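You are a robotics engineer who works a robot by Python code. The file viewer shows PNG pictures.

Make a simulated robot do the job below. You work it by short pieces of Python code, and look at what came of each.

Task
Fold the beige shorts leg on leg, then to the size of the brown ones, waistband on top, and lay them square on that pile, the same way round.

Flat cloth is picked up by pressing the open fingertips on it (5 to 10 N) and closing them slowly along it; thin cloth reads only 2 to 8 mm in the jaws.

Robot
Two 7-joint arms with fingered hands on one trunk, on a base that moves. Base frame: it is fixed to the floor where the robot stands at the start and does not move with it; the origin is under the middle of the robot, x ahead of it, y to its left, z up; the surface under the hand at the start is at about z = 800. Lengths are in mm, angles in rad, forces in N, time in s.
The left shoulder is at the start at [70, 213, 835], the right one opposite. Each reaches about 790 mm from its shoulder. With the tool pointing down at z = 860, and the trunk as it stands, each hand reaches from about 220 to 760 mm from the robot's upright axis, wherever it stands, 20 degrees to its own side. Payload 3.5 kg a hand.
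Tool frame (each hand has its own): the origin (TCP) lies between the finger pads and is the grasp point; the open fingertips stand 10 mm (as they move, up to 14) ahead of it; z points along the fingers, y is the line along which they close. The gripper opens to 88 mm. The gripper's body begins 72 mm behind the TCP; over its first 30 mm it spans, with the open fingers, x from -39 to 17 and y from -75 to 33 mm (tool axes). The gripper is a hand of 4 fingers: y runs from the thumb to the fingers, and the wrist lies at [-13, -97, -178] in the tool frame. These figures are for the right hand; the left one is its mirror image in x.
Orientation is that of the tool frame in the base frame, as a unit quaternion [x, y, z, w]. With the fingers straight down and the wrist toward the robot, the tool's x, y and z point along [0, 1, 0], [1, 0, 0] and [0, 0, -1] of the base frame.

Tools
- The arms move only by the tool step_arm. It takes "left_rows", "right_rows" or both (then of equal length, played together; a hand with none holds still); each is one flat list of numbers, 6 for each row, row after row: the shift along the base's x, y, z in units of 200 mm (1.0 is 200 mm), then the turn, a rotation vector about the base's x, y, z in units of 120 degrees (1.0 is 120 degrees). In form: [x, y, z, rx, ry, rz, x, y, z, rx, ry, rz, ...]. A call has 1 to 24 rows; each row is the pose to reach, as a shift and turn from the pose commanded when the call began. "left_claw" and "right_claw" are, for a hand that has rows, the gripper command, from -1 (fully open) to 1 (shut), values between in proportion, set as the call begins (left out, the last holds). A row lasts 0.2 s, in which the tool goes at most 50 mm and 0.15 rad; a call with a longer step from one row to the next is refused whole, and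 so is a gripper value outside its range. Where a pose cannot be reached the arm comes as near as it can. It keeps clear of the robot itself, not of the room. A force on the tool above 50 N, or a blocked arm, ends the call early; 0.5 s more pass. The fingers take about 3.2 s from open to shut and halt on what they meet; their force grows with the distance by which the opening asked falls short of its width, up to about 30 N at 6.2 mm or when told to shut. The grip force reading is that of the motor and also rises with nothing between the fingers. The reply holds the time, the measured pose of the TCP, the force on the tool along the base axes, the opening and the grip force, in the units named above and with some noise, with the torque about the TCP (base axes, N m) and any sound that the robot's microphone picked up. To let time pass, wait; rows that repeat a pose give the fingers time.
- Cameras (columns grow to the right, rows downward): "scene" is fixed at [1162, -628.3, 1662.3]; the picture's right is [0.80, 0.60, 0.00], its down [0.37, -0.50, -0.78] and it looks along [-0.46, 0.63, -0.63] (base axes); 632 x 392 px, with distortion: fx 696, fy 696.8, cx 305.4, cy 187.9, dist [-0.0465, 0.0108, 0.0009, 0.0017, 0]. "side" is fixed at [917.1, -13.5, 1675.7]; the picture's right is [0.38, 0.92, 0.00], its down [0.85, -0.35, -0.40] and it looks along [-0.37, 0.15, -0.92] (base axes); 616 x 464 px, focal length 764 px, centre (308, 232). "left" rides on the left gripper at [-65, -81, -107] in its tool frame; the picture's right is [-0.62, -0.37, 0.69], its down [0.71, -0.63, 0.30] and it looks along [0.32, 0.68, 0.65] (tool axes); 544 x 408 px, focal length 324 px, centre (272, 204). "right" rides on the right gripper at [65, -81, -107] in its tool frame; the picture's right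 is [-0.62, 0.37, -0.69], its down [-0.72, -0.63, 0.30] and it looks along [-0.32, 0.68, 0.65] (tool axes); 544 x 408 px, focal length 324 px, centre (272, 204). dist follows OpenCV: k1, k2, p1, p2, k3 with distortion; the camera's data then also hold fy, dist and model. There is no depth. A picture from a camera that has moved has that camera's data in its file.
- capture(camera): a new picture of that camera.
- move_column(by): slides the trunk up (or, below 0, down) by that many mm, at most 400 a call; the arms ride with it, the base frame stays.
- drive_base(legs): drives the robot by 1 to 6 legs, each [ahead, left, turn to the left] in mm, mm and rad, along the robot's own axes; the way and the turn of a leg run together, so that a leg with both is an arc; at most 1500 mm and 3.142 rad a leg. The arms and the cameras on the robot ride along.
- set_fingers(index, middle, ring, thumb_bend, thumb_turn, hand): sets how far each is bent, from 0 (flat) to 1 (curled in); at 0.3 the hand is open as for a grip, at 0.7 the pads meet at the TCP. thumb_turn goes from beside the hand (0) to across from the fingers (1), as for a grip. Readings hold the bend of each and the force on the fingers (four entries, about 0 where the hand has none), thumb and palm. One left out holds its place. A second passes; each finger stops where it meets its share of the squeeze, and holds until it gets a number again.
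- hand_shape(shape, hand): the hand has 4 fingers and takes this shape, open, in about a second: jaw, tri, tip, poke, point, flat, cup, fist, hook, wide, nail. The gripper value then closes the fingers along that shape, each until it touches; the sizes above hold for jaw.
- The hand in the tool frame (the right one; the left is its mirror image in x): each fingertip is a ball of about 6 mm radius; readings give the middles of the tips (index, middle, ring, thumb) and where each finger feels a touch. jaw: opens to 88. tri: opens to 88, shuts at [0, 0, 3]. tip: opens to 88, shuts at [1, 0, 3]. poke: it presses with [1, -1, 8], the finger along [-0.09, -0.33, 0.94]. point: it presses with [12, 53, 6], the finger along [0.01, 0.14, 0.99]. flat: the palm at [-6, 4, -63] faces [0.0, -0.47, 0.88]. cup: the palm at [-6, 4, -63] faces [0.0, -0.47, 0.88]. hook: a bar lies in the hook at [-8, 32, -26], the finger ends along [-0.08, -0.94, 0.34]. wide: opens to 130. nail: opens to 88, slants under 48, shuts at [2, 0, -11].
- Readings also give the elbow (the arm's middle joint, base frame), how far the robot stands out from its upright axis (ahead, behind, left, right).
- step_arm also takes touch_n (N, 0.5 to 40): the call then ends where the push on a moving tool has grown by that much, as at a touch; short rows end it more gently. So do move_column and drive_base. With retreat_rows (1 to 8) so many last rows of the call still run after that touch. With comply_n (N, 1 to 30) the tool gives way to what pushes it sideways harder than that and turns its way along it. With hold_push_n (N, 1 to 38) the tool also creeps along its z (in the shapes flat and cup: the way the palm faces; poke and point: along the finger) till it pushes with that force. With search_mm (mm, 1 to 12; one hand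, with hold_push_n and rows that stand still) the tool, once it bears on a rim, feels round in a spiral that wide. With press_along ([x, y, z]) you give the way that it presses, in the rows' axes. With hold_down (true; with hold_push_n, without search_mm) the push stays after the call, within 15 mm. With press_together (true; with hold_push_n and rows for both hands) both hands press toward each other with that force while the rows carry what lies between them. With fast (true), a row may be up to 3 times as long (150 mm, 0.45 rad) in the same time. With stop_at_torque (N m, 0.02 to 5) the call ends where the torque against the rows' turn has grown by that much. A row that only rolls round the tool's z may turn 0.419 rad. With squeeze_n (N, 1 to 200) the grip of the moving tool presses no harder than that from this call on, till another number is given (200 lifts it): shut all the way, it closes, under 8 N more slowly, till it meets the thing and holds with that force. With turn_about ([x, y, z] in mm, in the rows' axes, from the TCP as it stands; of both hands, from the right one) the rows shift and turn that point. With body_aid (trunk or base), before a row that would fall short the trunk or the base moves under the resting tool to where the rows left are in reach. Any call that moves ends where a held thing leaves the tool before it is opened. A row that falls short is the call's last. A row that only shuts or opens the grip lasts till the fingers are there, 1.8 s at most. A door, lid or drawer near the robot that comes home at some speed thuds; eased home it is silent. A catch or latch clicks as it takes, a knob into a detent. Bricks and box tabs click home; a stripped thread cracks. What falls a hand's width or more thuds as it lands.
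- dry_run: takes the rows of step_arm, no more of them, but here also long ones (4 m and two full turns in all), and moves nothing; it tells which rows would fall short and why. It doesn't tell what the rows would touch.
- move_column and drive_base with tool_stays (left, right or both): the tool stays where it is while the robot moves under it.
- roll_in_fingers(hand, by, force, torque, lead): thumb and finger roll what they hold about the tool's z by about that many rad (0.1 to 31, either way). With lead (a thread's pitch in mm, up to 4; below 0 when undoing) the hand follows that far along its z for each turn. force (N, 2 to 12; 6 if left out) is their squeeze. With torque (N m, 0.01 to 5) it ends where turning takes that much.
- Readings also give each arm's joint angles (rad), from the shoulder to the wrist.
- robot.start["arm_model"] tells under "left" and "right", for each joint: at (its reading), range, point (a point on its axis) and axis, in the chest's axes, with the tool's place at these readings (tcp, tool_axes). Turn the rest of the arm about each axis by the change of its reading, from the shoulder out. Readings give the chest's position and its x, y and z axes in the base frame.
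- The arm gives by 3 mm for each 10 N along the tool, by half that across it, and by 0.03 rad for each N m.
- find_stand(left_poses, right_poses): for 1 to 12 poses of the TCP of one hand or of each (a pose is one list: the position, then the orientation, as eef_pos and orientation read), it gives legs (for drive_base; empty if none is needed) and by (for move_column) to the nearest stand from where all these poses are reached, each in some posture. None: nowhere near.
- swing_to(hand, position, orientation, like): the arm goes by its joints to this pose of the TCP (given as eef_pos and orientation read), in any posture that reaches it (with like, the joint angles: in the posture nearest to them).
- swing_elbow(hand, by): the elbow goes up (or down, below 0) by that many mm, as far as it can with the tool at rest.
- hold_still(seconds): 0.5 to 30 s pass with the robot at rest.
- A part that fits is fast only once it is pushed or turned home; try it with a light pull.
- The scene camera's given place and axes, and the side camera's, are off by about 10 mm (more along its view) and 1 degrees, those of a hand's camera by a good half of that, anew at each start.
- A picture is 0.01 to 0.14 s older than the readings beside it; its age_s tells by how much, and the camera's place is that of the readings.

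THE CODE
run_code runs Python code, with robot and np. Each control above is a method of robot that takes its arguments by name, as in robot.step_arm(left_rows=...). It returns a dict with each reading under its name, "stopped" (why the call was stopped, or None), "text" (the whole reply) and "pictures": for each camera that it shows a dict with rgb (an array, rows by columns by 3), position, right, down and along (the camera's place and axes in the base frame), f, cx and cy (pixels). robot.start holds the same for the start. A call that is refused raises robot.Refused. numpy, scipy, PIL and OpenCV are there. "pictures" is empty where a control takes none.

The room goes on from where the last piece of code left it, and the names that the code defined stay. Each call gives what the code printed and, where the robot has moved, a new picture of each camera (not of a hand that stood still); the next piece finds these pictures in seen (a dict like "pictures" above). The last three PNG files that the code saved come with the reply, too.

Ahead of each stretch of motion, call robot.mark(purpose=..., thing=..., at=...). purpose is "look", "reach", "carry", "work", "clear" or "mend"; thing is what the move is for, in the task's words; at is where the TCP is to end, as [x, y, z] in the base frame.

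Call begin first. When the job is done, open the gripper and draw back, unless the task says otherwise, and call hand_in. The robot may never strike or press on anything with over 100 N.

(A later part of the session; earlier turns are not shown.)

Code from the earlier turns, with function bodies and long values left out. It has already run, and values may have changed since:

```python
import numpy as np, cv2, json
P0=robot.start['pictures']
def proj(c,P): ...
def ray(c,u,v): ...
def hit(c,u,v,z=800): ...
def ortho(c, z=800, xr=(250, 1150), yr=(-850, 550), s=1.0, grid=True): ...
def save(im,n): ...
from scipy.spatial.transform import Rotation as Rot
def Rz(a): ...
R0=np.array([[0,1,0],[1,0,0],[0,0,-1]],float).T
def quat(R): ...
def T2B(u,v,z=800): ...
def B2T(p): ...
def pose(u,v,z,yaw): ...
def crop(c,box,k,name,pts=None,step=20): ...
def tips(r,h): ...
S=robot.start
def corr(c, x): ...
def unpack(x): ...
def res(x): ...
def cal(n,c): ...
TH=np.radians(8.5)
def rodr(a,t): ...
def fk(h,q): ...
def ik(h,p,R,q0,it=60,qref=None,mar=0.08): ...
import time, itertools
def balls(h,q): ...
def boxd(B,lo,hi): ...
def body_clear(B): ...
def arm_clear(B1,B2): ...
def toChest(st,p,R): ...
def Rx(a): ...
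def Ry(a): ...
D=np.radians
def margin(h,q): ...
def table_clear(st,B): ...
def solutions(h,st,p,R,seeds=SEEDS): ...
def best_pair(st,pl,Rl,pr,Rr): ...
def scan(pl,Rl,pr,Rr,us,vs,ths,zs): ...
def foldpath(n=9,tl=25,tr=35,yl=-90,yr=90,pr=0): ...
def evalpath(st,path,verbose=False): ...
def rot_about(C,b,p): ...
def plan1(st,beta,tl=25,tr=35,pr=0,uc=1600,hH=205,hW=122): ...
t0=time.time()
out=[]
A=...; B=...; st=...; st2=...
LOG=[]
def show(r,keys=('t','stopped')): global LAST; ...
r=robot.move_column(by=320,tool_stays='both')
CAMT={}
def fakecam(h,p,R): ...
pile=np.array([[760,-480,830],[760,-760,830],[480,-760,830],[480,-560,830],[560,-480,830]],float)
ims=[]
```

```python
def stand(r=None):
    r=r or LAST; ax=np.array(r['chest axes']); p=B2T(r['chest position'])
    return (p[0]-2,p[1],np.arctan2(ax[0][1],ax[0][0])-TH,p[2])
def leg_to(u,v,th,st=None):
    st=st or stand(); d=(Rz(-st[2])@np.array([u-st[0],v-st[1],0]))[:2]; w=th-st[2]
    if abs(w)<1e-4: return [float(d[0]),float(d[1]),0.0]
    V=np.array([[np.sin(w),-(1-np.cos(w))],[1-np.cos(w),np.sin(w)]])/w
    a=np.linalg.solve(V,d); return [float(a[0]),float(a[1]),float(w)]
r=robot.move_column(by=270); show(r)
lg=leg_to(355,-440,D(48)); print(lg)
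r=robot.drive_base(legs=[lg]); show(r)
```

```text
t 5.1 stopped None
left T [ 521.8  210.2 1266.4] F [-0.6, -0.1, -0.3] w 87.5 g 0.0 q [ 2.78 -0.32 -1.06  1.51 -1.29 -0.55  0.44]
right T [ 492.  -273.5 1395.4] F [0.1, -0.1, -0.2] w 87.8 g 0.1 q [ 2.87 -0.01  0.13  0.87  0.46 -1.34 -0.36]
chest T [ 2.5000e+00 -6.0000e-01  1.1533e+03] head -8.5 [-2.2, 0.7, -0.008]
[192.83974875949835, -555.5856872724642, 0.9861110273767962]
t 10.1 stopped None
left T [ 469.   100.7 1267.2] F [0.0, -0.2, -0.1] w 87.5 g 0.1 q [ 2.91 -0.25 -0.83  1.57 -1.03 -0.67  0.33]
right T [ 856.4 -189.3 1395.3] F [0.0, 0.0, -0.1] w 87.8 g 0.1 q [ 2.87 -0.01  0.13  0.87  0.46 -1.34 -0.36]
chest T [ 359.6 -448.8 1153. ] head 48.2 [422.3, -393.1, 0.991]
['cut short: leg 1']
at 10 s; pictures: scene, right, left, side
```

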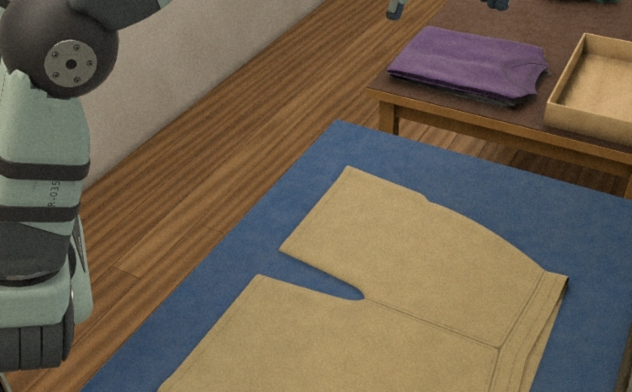

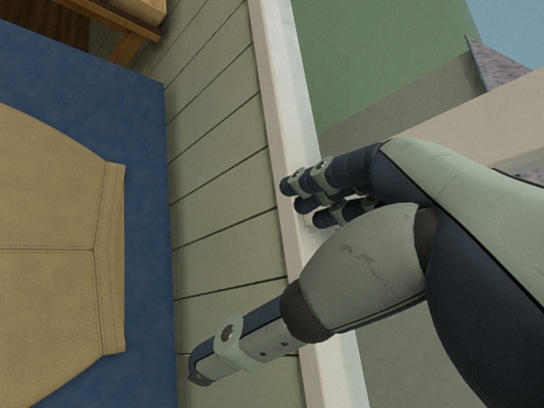

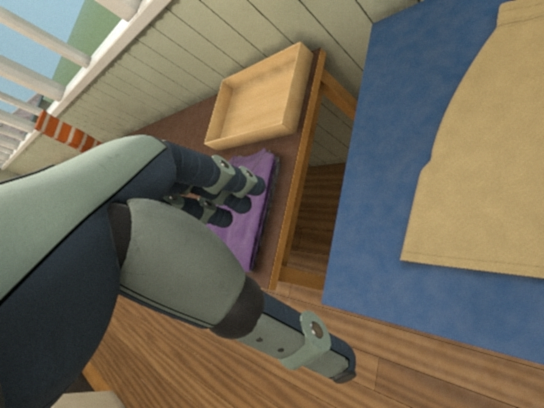

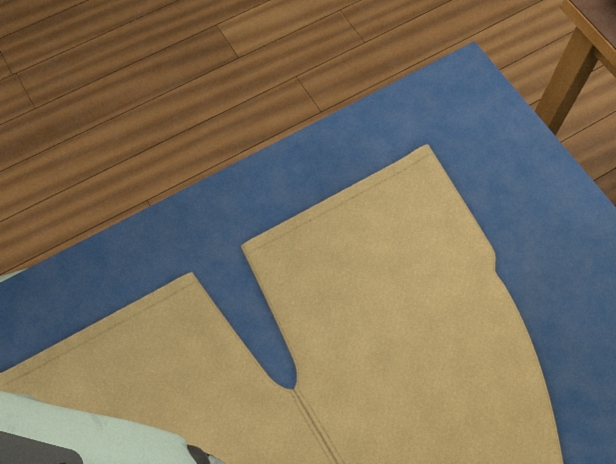

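```python
print(r['text'])
def orthoT(c,z=803,ur=(400,1150),vr=(-900,450),s=1.0,step=100):
    d=dict(c)
    for k in('position','right','down','along'): d[k]=Rz(-TH)@np.array(c[k])
    return ortho(d,z,ur,vr,s)
P1=dict(seen)
save(orthoT(cal('right',P1['right']),vr=(-400,450),s=1.3),'a.png'); save(orthoT(cal('left',P1['left']),vr=(-400,450),s=1.3),'b.png'); save(orthoT(cal('scene',P1['scene']),vr=(-400,450),s=1.3),'c.png')
```

```text
t: 10.1
left_eef_pos: [449.0, 168.9, 1267.2]
left_orientation: [0.283, 0.959, -0.001, -0.001]
left_force: [0.0, -0.2, -0.1]
left_ft_torque: [0.01, 0.0, 0.01]
left_width: 87.5
left_grasp_force: 0.1
left_shape: jaw
left_bend: [0.3, 0.3, 0.3, 0.3, 0.97]
left_finger forces: [0.1, 0.0, 0.0, 0.0, 0.0, 0.0]
left_fingertips: [[-5.5, 49.4, 1.4], [8.8, 49.6, 3.2], [22.8, 49.8, -0.4], [0.0, -51.1, 1.3]]
left_joint angles: [2.911, -0.251, -0.827, 1.566, -1.03, -0.674, 0.33]
left_elbow: [371.0, -175.9, 1431.8]
right_eef_pos: [875.0, -60.6, 1395.3]
right_orientation: [0.286, 0.958, -0.003, -0.001]
right_force: [0.0, 0.0, -0.1]
right_ft_torque: [0.0, 0.0, 0.0]
right_width: 87.8
right_grasp_force: 0.1
right_shape: jaw
right_bend: [0.3, 0.3, 0.3, 0.3, 0.97]
right_finger forces: [0.0, 0.0, 0.0, 0.0, 0.0, 0.0]
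right_fingertips: [[4.9, 48.6, 2.1], [-9.0, 50.0, 3.1], [-22.4, 49.0, 0.0], [-0.2, -50.5, 0.9]]
right_joint angles: [2.869, -0.009, 0.133, 0.866, 0.456, -1.342, -0.36]
right_elbow: [690.0, -358.9, 1429.8]
trunk travel left (down, up): [-716.0, 124.0]
robot x, y, heading: [422.3, -393.1, 0.991]
stands out: [590.0, 260.0, 360.0, 270.0]
chest position: [422.0, -390.7, 1153.0]
chest axes: [[0.5488, 0.8359, -0.0029], [-0.8359, 0.5488, 0.0004], [0.002, 0.0022, 1.0]]
cut short: leg 1
at 10 s; pictures: a.png, b.png, c.png
```

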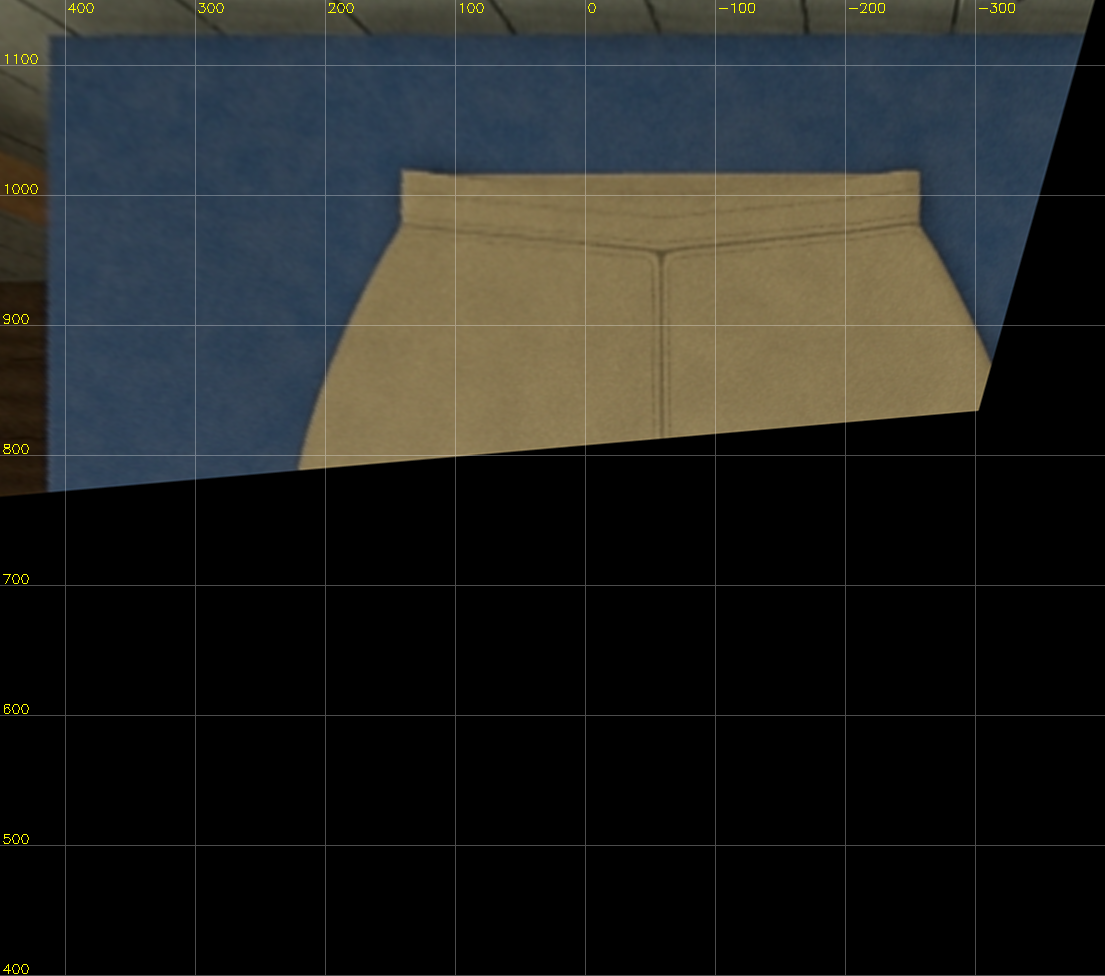

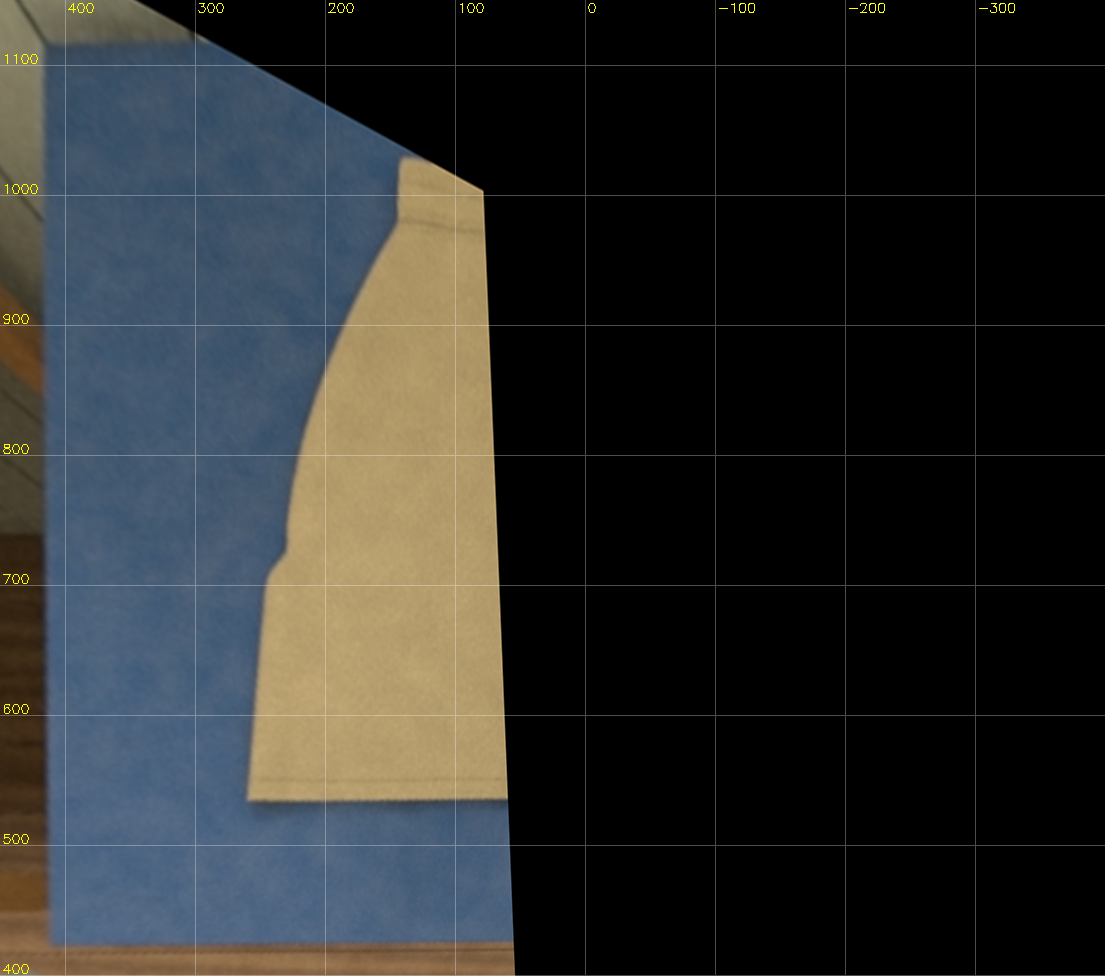

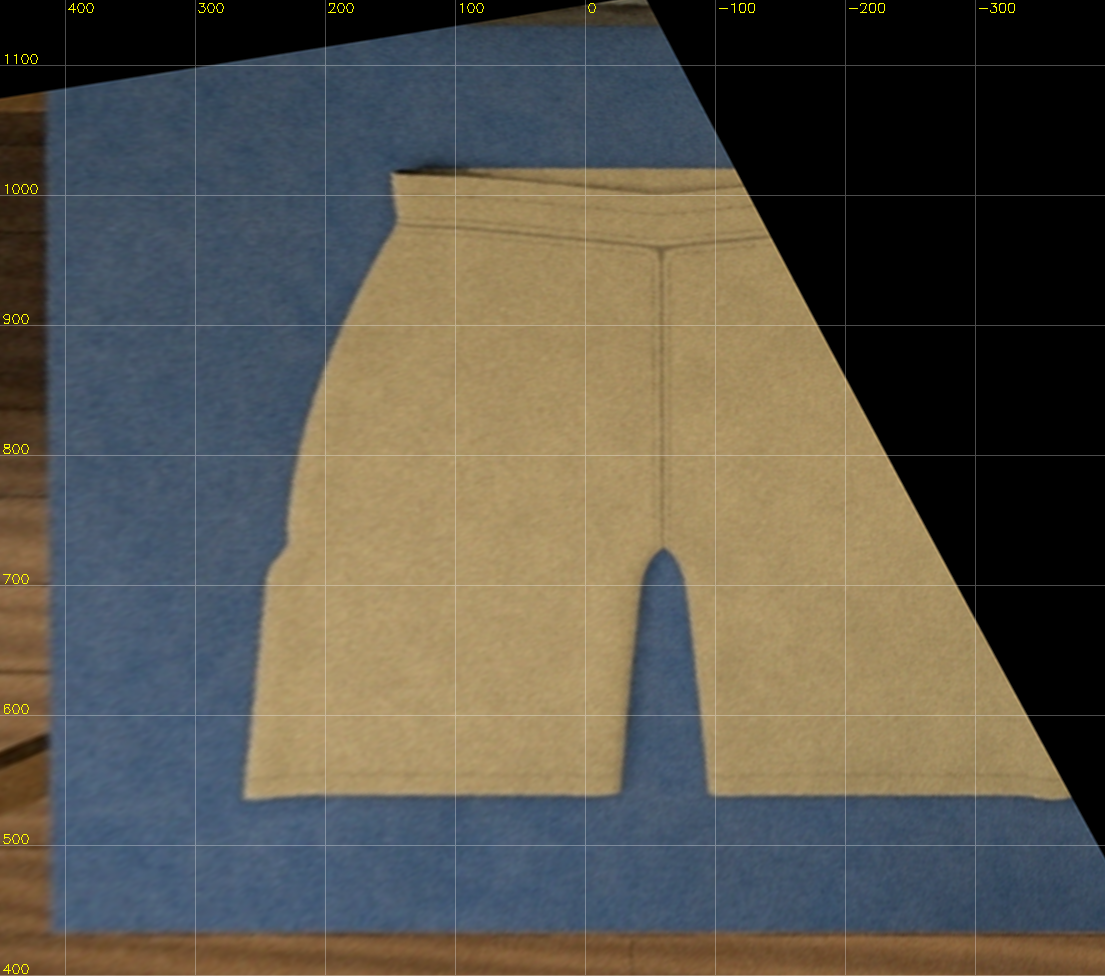

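```python
from scipy.spatial.transform import Slerp
def cur(h,r=None):
    r=r or LAST
    return B2T(r[h+'_eef_pos']),Rz(-TH)@Rot.from_quat(r[h+'_orientation']).as_matrix()
def rows_from(start,poses):
    p0,Rs=start; out=[]
    for p,R in poses:
        out+=list(Rz(TH)@(np.array(p,float)-p0)/200)+list(Rz(TH)@Rot.from_matrix(R@Rs.T).as_rotvec()/(2*np.pi/3))
    return [float(x) for x in out]
def interp(a,b,n,ease=True,via=None):
    sl=Slerp([0,1],Rot.from_matrix([a[1],b[1]])); out=[]
    for i in range(1,n+1):
        s=i/n
        if ease: s=0.6*s+0.4*(0.5-0.5*np.cos(np.pi*s))
        pa,pb=np.array(a[0],float),np.array(b[0],float)
        p=pa+(pb-pa)*s if via is None else (1-s)**2*pa+2*s*(1-s)*np.array(via,float)+s*s*pb
        out.append((p,sl(s).as_matrix()))
    return out
def maxstep(start,poses):
    L=[start]+list(poses)
    return max(np.linalg.norm(np.array(L[i+1][0])-L[i][0]) for i in range(len(poses))).round(1),max(Rot.from_matrix(L[i+1][1]@L[i][1].T).magnitude() for i in range(len(poses))).round(3)
def ori(yaw,pitch=0,roll=0): return Rx(-D(roll))@Ry(-D(pitch))@Rz(D(yaw))@R0
Lh=(np.array([565,-290,1040.]),ori(-85)); Rh=(np.array([985,-216,930.]),ori(90,8))
pl=interp(cur('left'),Lh,21,via=(640,-80,1150)); pr=interp(cur('right'),Rh,21)
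print(maxstep(cur('left'),pl),maxstep(cur('right'),pr))
d=robot.dry_run(left_rows=rows_from(cur('left'),pl),right_rows=rows_from(cur('right'),pr)); print(d['text'])
st=stand()
for h,path in(('left',pl),('right',pr)):
    q=np.array(LAST[h+'_joint angles'])
    for p,R in path[::2]:
        q,e,er=ik(h,*toChest(st,p,R),q,it=9); B=balls(h,q); print(h,q.round(2),round(e),round(body_clear(B)))
```

```text
Traceback (most recent call last):
  File "code20", line 26, in <module>
    print(maxstep(cur('left'),pl),maxstep(cur('right'),pr))
          ~~~~~~~^^^^^^^^^^^^^^^^
  File "code20", line 22, in maxstep
    return max(np.linalg.norm(np.array(L[i+1][0])-L[i][0]) for i in range(len(poses))).round(1),max(Rot.from_matrix(L[i+1][1]@L[i][1].T).magnitude() for i in range(len(poses))).round(3)
                                                                                                ^^^^^^^^^^^^^^^^^^^^^^^^^^^^^^^^^^^^^^^^^^^^^^^^^^^^^^^^^^^^^^^^^^^^^^^^^^^^^^^^^^^^^^
AttributeError: 'float' object has no attribute 'round'
at 10 s; pictures: none, as the robot has not moved
```

```python
def maxstep(start,poses):
    L=[start]+list(poses)
    return round(float(max(np.linalg.norm(np.array(L[i+1][0])-L[i][0]) for i in range(len(poses)))),1),round(float(max(Rot.from_matrix(L[i+1][1]@L[i][1].T).magnitude() for i in range(len(poses)))),3)
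print(maxstep(cur('left'),pl),maxstep(cur('right'),pr))
d=robot.dry_run(left_rows=rows_from(cur('left'),pl),right_rows=rows_from(cur('right'),pr)); print(d['text']); print(d.keys())
st=stand()
for h,path in(('left',pl),('right',pr)):
    q=np.array(LAST[h+'_joint angles'])
    for p,R in path[::2]:
        q,e,er=ik(h,*toChest(st,p,R),q,it=9); B=balls(h,q); print(h,q.round(2),round(e),round(body_clear(B)))
```

```text
(27.1, 0.136) (28.3, 0.043)
every row is in reach
left fingertips at the last pose, as now bent (base frame): [[607.0, -253.0, 1039.0], [621.0, -251.0, 1038.0], [634.0, -248.0, 1041.0], [589.0, -156.0, 1039.0]]
right fingertips at the last pose, as now bent (base frame): [[993.0, -22.0, 928.0], [1006.0, -19.0, 929.0], [1020.0, -17.0, 934.0], [1012.0, -119.0, 930.0]]
dict_keys(['stopped', 'text', 'every row is in reach', 'left fingertips at the last pose, as now bent (base frame)', 'right fingertips at the last pose, as now bent (base frame)', 'pictures'])
left [ 2.89 -0.28 -0.83  1.58 -1.09 -0.63  0.31] 0 36
left [ 2.89 -0.31 -0.8   1.65 -1.16 -0.56  0.21] 0 27
left [ 2.89 -0.32 -0.73  1.72 -1.22 -0.51  0.07] 5 24
left [ 2.89 -0.32 -0.62  1.79 -1.26 -0.48 -0.1 ] 8 24
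left [ 2.89 -0.32 -0.5   1.85 -1.28 -0.46 -0.29] 8 23
left [ 2.89 -0.32 -0.36  1.91 -1.29 -0.47 -0.49] 5 21
left [ 2.89 -0.32 -0.22  1.95 -1.28 -0.5  -0.68] 2 19
left [ 2.88 -0.32 -0.07  1.99 -1.25 -0.53 -0.86] 0 19
left [ 2.87 -0.32  0.07  2.03 -1.19 -0.56 -1.02] 0 18
left [ 2.85 -0.32  0.21  2.06 -1.13 -0.59 -1.16] 0 16
left [ 2.84 -0.32  0.33  2.08 -1.05 -0.62 -1.26] 0 16
right [ 2.87  0.02  0.16  0.94  0.47 -1.27 -0.39] 0 83
right [ 2.89  0.11  0.28  1.1   0.6  -1.11 -0.53] 1 96
right [ 2.89  0.23  0.37  1.26  0.64 -0.93 -0.61] 0 114
right [ 2.88  0.33  0.37  1.42  0.57 -0.79 -0.63] 0 130
right [ 2.85  0.39  0.31  1.55  0.44 -0.66 -0.67] 0 141
right [ 2.79  0.43  0.22  1.63  0.28 -0.55 -0.73] 0 149
right [ 2.7   0.45  0.13  1.66  0.13 -0.46 -0.81] 0 154
right [ 2.59  0.47  0.07  1.65  0.02 -0.39 -0.91] 0 158
right [ 2.47  0.5   0.05  1.61 -0.07 -0.35 -1.01] 0 163
right [ 2.36  0.52  0.04  1.55 -0.14 -0.34 -1.09] 0 168
right [ 2.26  0.54  0.05  1.49 -0.19 -0.33 -1.15] 0 174
at 10 s; pictures: scene, side
```

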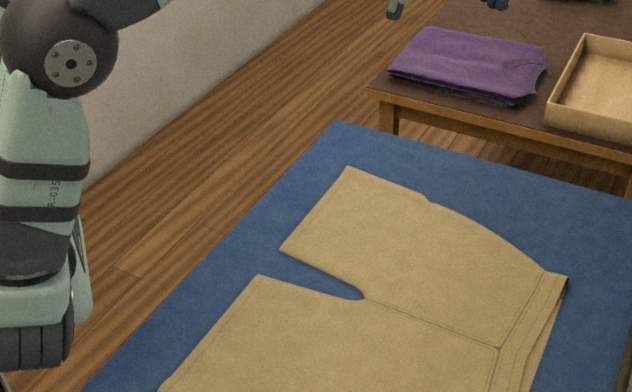

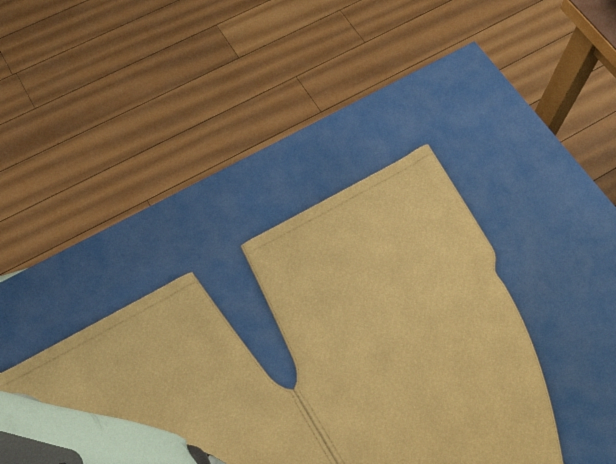

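```python
Lg=(np.array([562,-331,808.]),ori(-90)); Rg=(np.array([990,-216,808.]),ori(90,8))
Lu=(np.array([562,-225,1010.]),ori(-81)); Ru=(np.array([990,-155,930.]),ori(99,8))
a=pl[2::3]+interp(Lh,Lg,5)+interp(Lg,Lu,5); b=pr[2::3]+interp(Rh,Rg,5)+interp(Rg,Ru,5)
d=robot.dry_run(left_rows=rows_from(cur('left'),a),right_rows=rows_from(cur('right'),b)); print(d['text'])
for p,R in (Lh,Lg,Lu):
    for o in solutions('left',st,p,R): print(o[0].round(2),round(o[2]),round(o[3]),fk('left',o[0])[2][3].round())
    print()
```

```text
every row is in reach
left fingertips at the last pose, as now bent (base frame): [[598.0, -189.0, 1009.0], [611.0, -186.0, 1008.0], [625.0, -181.0, 1011.0], [573.0, -93.0, 1009.0]]
right fingertips at the last pose, as now bent (base frame): [[981.0, 37.0, 927.0], [994.0, 42.0, 928.0], [1007.0, 46.0, 933.0], [1016.0, -56.0, 931.0]]
[ 2.15  0.34  1.39  2.11  0.56 -0.69 -1.69] 89 312 [311. 285. 153.]

[ 1.64  0.05  1.03  1.97  0.49 -0.21 -2.1 ] 113 80 [364. 203.   8.]

[ 2.16  0.46  1.19  2.09  0.54 -0.71 -1.85] 136 282 [303. 320. 146.]
[ 2.14  0.47  1.22  2.09  0.57 -0.71 -1.86] 136 282 [305. 321. 141.]
at 10 s; pictures: scene, side
```

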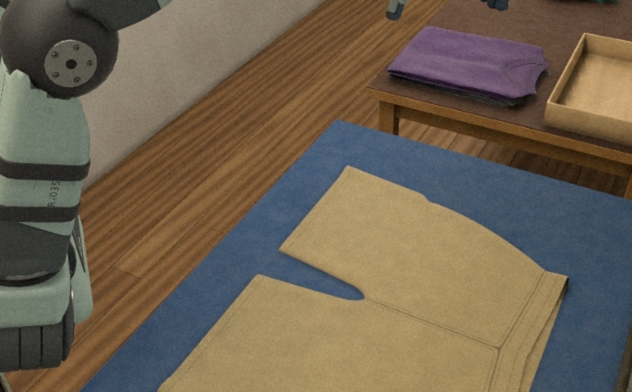

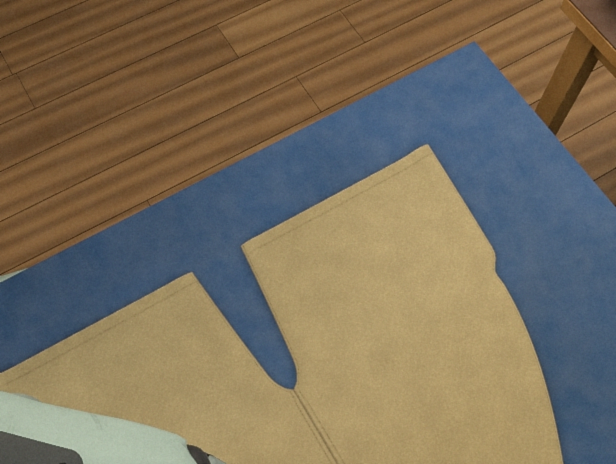

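```python
CMD={'left':cur('left'),'right':cur('right')}
def claw(w): return float(np.clip(1-2*w/88,-1,1))
def go(L=None,R=None,lw=None,rw=None,**kw):
    a={}
    if L is not None: a['left_rows']=rows_from(CMD['left'],L)
    if R is not None: a['right_rows']=rows_from(CMD['right'],R)
    if lw is not None: a['left_claw']=claw(lw)
    if rw is not None: a['right_claw']=claw(rw)
    r=robot.step_arm(**a,**kw); show(r)
    for h,P in(('left',L),('right',R)):
        if P is None: continue
        m=cur(h,r)
        CMD[h]=(np.array(P[-1][0],float),P[-1][1]) if (not r['stopped'] and 'hold_push_n' not in kw and np.linalg.norm(m[0]-P[-1][0])<3) else m
    return r
r=go(pl,pr,lw=50,rw=50)
print(r['left_fingertips'],r['right_fingertips'])
```

```text
t 15.3 stopped None
left T [ 564.8 -291.2 1039.7] F [0.0, -0.2, 0.1] w 51.1 g 0.1 q [ 2.78 -0.13  0.5   2.12 -0.74 -0.67 -1.34]
right T [ 984.1 -217.4  931. ] F [-0.1, 0.0, -0.2] w 49.7 g 0.1 q [ 2.28  0.56  0.07  1.52 -0.14 -0.33 -1.18]
chest T [ 360.6 -449.4 1152.5] head 48.2 [422.4, -393.1, 0.991]
["left joints allow a turn about the tool's z of: [0.698, -1.222]", "right joints allow a turn about the tool's z of: [2.618, -1.396]"]
[[-4.9, 30.9, 3.7], [9.3, 30.7, 2.5], [23.1, 30.7, 0.0], [0.4, -31.2, 3.1]] [[4.7, 31.0, 2.9], [-9.3, 31.1, 2.8], [-22.9, 31.3, -0.1], [0.2, -31.6, 2.0]]
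at 15 s; pictures: scene, right, left, side
```

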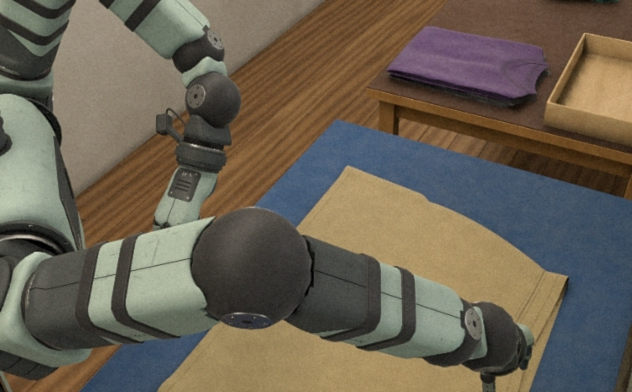

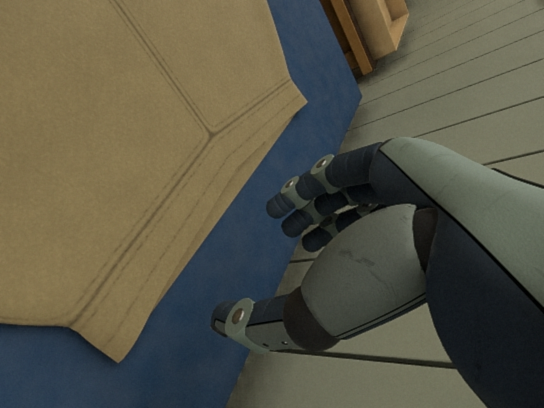

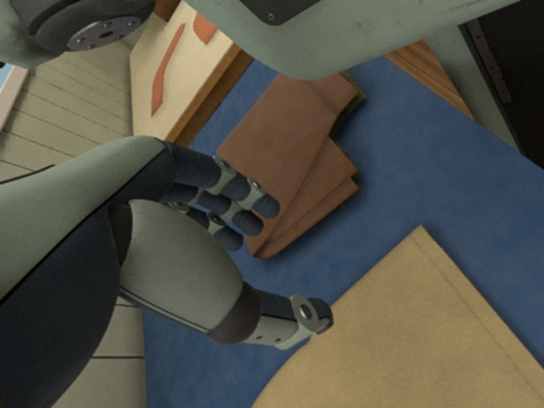

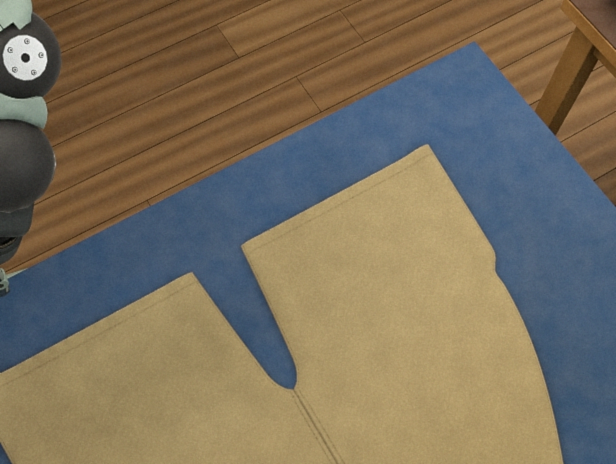

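```python
P2=dict(seen)
crop(P2['left'],(200,40,400,280),5,'a.png')
a=orthoT(cal('left',P2['left']),z=830,ur=(400,850),vr=(-850,-300),s=1.6); b=orthoT(cal('right',P0['right']),z=830,ur=(400,850),vr=(-850,-300),s=1.6)
save(np.hstack([a,b]),'b.png')
save(orthoT(cal('right',P2['right']),z=804,ur=(850,1100),vr=(-350,200),s=2),'c.png')
def tri(obs):
    A=np.zeros((3,3)); b=np.zeros(3)
    for c,uv in obs:
        d=ray(c,*uv); M=np.eye(3)-np.outer(d,d); A+=M; b+=M@c['position']
    p=np.linalg.solve(A,b); return B2T(p).round(1),[round(float(np.linalg.norm(proj(c,p)-uv)),1) for c,uv in obs]
```

```text
at 15 s; pictures: a.png, b.png, c.png
```

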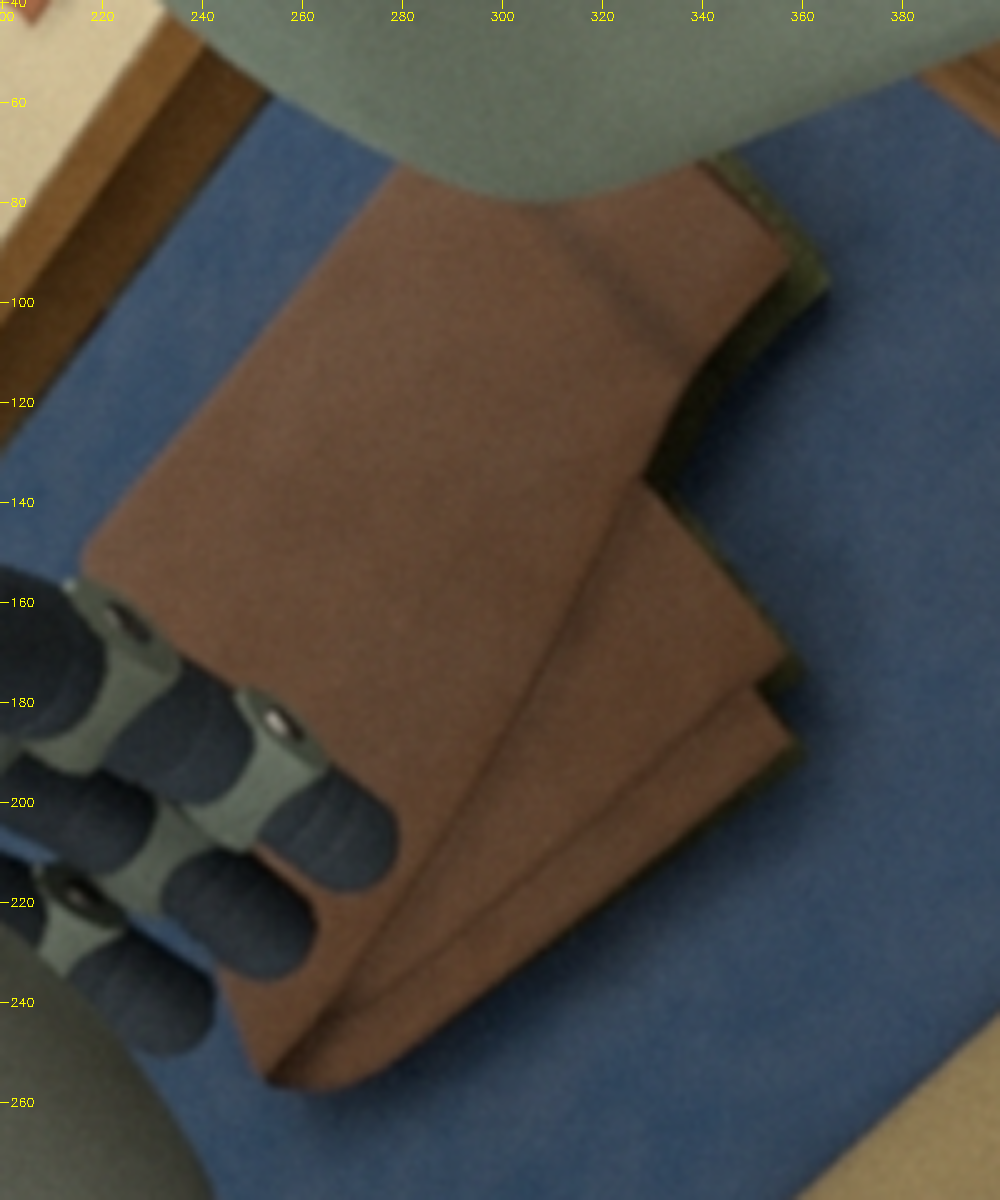

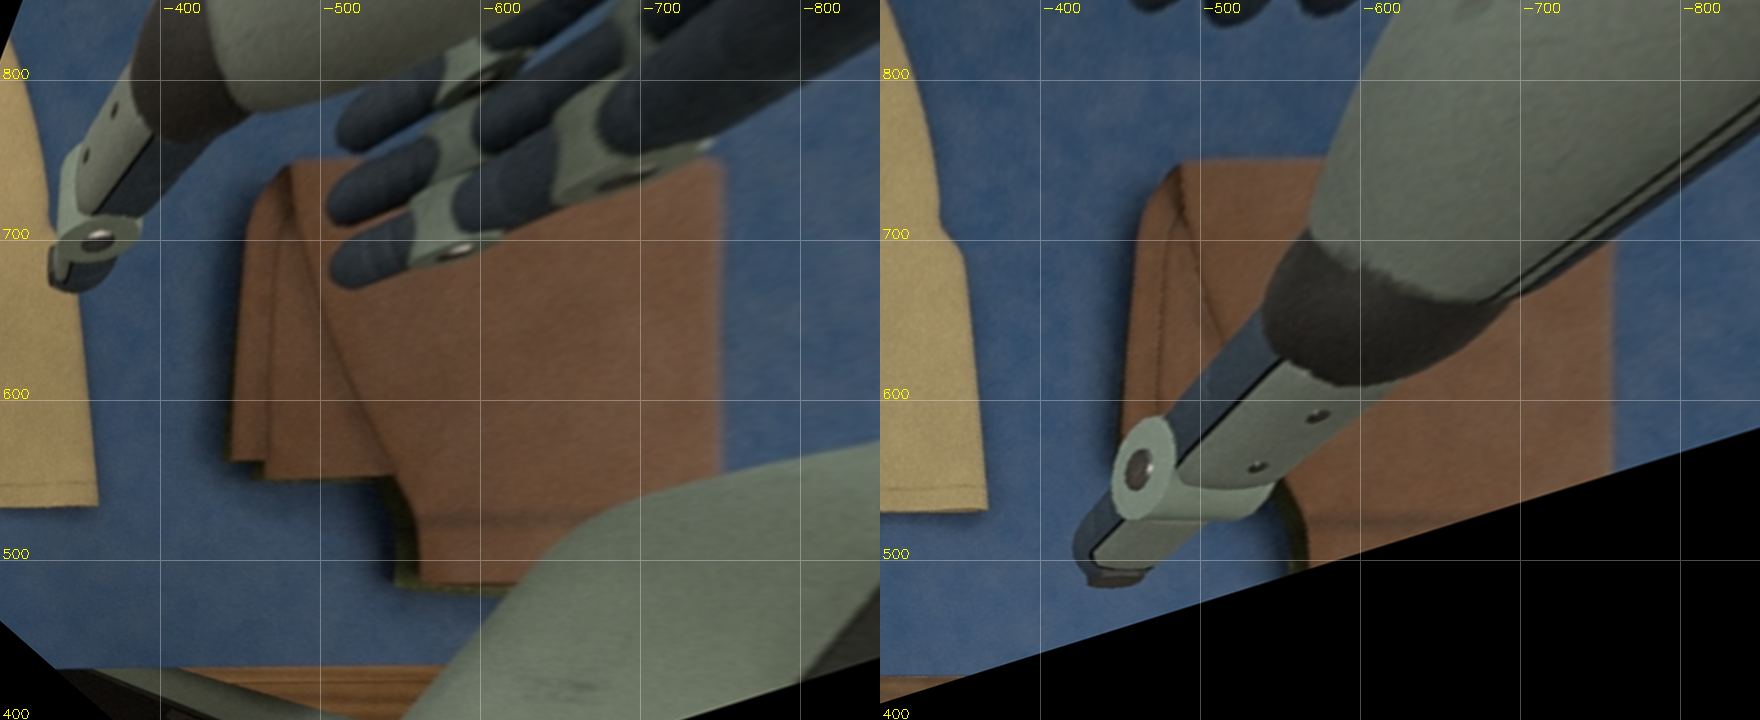

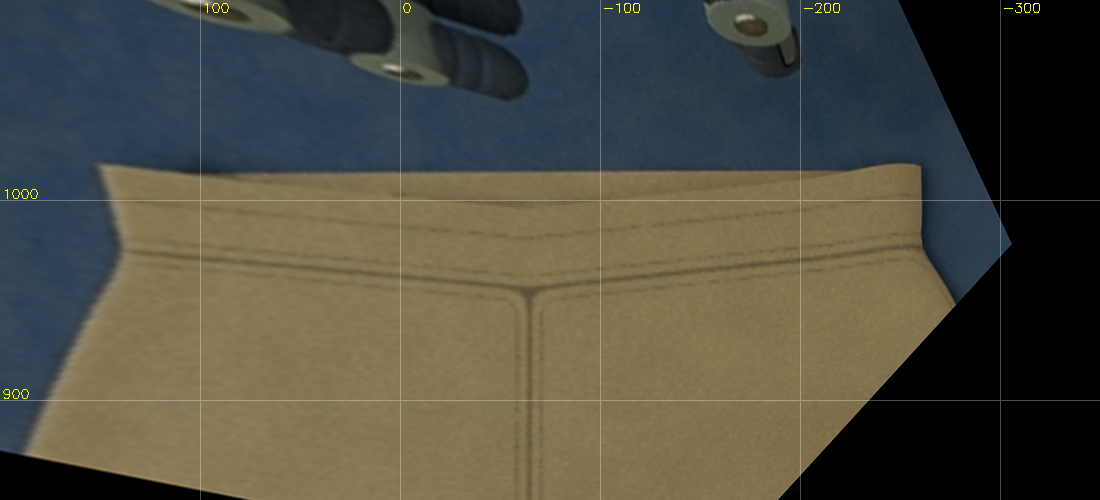

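```python
Lg=(np.array([560,-332,826.]),ori(-90)); Rg=(np.array([986,-219,828.]),ori(90,8))
a=interp(CMD['left'],Lg,8,via=(560,-330,930)); b=interp(CMD['right'],Rg,8)
print(maxstep(CMD['left'],a))
d=robot.dry_run(left_rows=rows_from(CMD['left'],a),right_rows=rows_from(CMD['right'],b)); print(d['text'].split('\n')[0])
r=go(a,b)
```

```text
(33.4, 0.013)
every row is in reach
t 17.4 stopped None
left T [ 560.3 -332.4  826. ] F [-0.1, -0.6, 0.1] w 51.1 g 0.0 q [ 2.02 -0.2   0.67  2.04 -0.1  -0.24 -1.85]
right T [ 984.2 -220.2  828.6] F [0.0, -0.3, 0.4] w 49.7 g 0.0 q [ 1.99  0.58  0.13  1.41 -0.24 -0.2  -1.24]
chest T [ 361.2 -449.2 1152.9] head 48.2 [422.4, -393.1, 0.991]
["left joints allow a turn about the tool's z of: [0.349, -1.222]", "right joints allow a turn about the tool's z of: [2.443, -1.222]"]
at 17 s; pictures: scene, right, left, side
```

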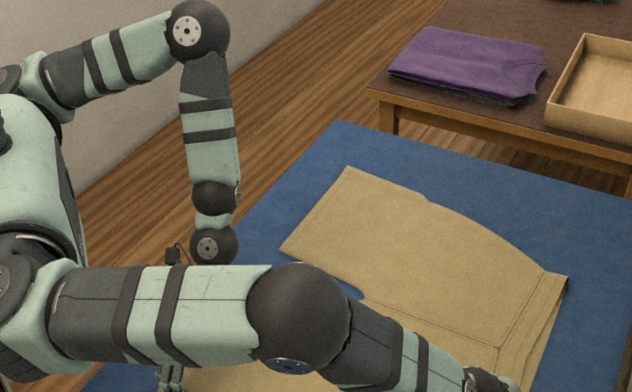

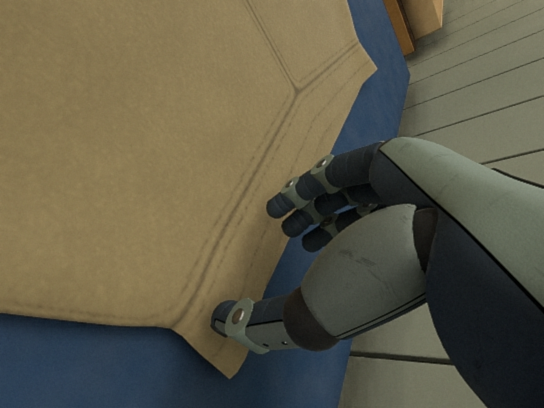

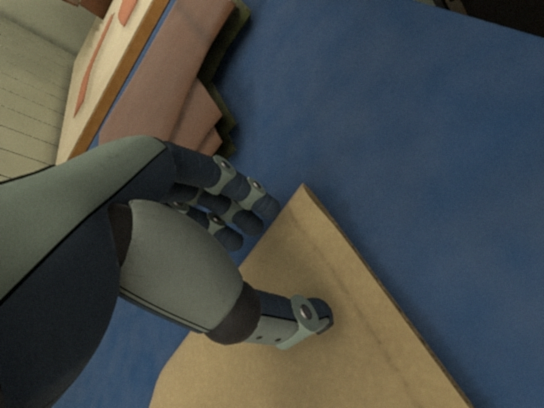

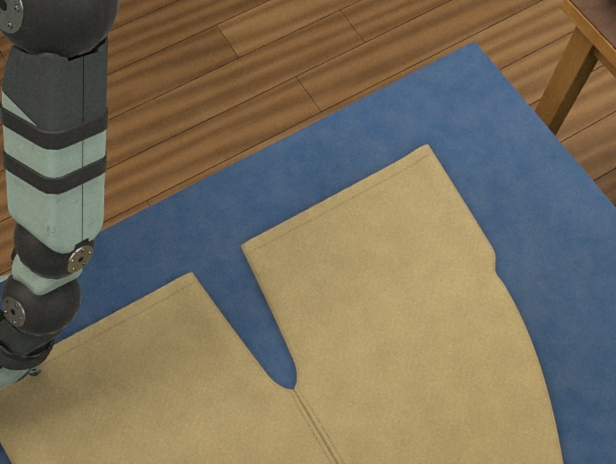

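```python
P3=dict(seen)
ims=[]
for h,box in(('left',(180,150,400,400)),('right',(130,150,350,400))):
    t=tips(LAST,h); g=t.copy(); g[:,2]=804
    c=cal(h,P3[h]); ims.append(crop(c,box,3,None,proj(c,np.vstack([t,g]))))
    print(h,[B2T(x).round() for x in t])
save(np.hstack(ims),'a.png')
crop(P3['left'],(90,0,270,170),6,'b.png')
print(B2T(hit(cal('left',P3['left']),303.5,183,806)),B2T(hit(cal('right',P3['right']),172,328,804)))
print(tri([(cal('left',P3['left']),(303.5,183)),(cal('left',P2['left']),(421,225))]))
print(tri([(cal('right',P3['right']),(172,328)),(cal('right',P2['right']),(68,326))]))
print(tri([(cal('right',P3['right']),(297,93)),(cal('right',P2['right']),(211,136))]))
```

```text
left [array([ 556., -363.,  822.]), array([ 570., -363.,  824.]), array([ 584., -363.,  826.]), array([ 561., -301.,  823.])]
right [array([ 980., -189.,  825.]), array([ 994., -189.,  827.]), array([1007., -189.,  832.]), array([ 984., -252.,  827.])]
[ 536.91413982 -373.25115918  806.        ] [ 977.88918367 -260.96076764  804.        ]
(array([ 536.3, -369.5,  809.6]), [1.0, 0.5])
(array([ 975.3, -261.9,  807.9]), [1.4, 0.9])
(array([956.1, -62.8, 801.4]), [0.9, 0.7])
at 17 s; pictures: a.png, b.png
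```

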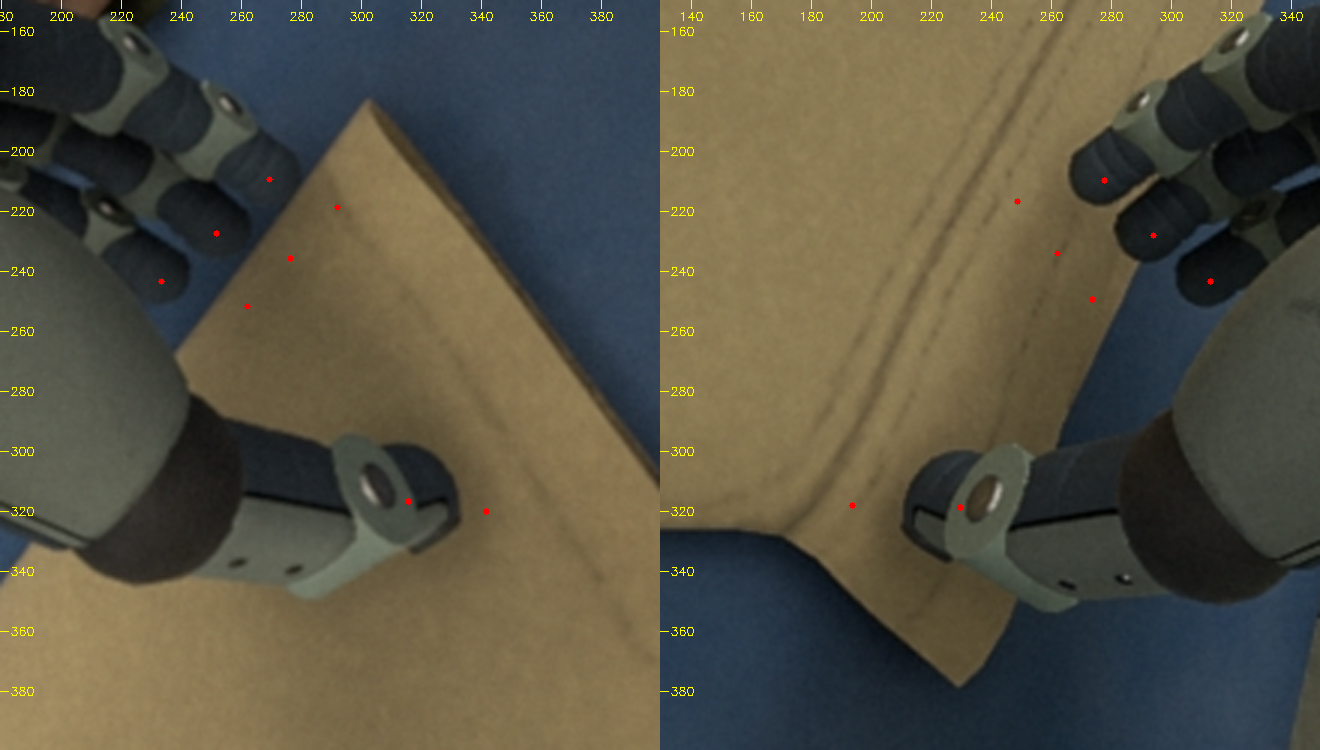

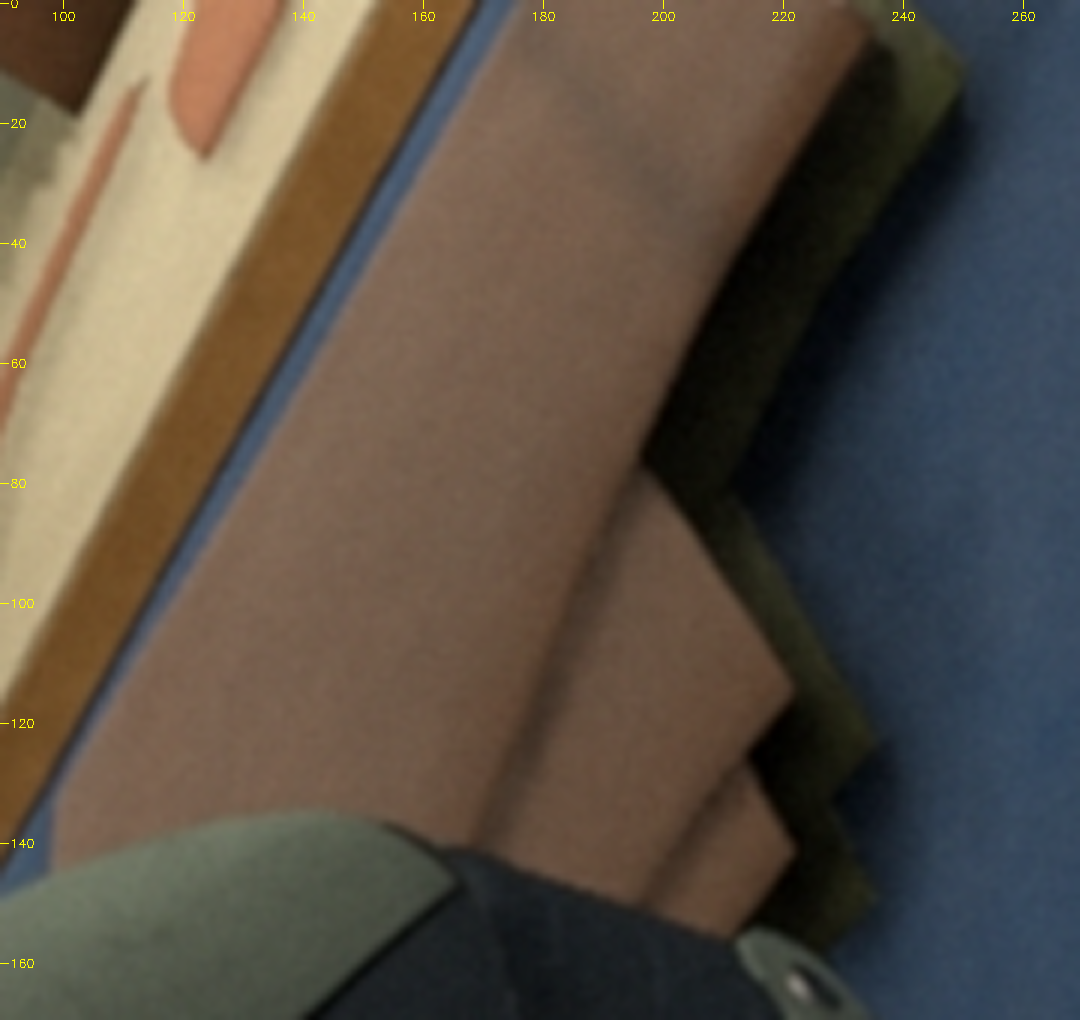

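```python
c2,c3=cal('left',P2['left']),cal('left',P3['left'])
for n,a,b in [('brown waist corner',(357.5,92),(234.5,4)),('green waist',(365.5,96),(250,11)),('hem1',(357,171),(221.5,114.5)),('hem2',(358.5,187.5),(221.5,141)),('green hem1',(360.5,174),(235,123)),('green hem2',(360.5,190),(235,149)),('far right',(215.5,150),(98,134))]:
    print(n,tri([(c2,a),(c3,b)]))
robot.mark(purpose='reach',thing='right leg of the beige shorts',at=T2B(986,-219,811).tolist())
Lg=(np.array([560,-331,816.]),ori(-90)); Rg=(np.array([986,-219,817.]),ori(90,8))
r=go(interp(CMD['left'],Lg,2)+[Lg]*5,interp(CMD['right'],Rg,2)+[Rg]*5,hold_push_n=7,press_along=[0,0,-1])
print(r['left_finger forces'],r['right_finger forces'],r['left_fingertips'],r['right_fingertips'])
```

```text
brown waist corner (array([ 486.4, -571.8,  822. ]), [0.8, 1.3])
green waist (array([ 482.3, -569.7,  807.7]), [1.1, 1.7])
hem1 (array([ 552.9, -471.4,  821.2]), [0.3, 0.4])
hem2 (array([ 564.6, -452.6,  818.6]), [0.2, 0.3])
green hem1 (array([ 554.6, -477.2,  804.4]), [0.3, 0.5])
green hem2 (array([ 568.3, -461.4,  799.7]), [0.0, 0.0])
far right (array([ 753.4, -758.5,  825.4]), [0.1, 0.1])
t 19.2 stopped None
left T [ 560.1 -332.8  810.1] F [0.0, 0.3, 6.9] w 50.0 g 0.0 q [ 1.97 -0.22  0.64  2.01 -0.11 -0.22 -1.87]
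right T [ 984.4 -219.1  810.8] F [0.0, -1.2, 7.7] w 49.7 g 0.1 q [ 1.92  0.58  0.15  1.36 -0.27 -0.18 -1.24]
chest T [ 359.5 -450.2 1152.9] head 48.2 [422.4, -393.1, 0.991]
["left joints allow a turn about the tool's z of: [0.349, -1.222]", "right joints allow a turn about the tool's z of: [2.269, -1.047]"]
[0.0, 0.0, 0.0, 0.0, 0.0, 0.0] [0.1, 0.1, 0.0, 0.0, 0.0, 0.0] [[-4.1, 30.6, 2.2], [9.3, 30.7, 2.5], [23.1, 30.7, 0.0], [-0.6, -31.8, 3.6]] [[4.7, 30.1, 4.4], [-9.3, 31.1, 2.8], [-22.9, 31.3, -0.1], [0.2, -31.6, 2.0]]
at 19 s; pictures: scene, right, left, side
```

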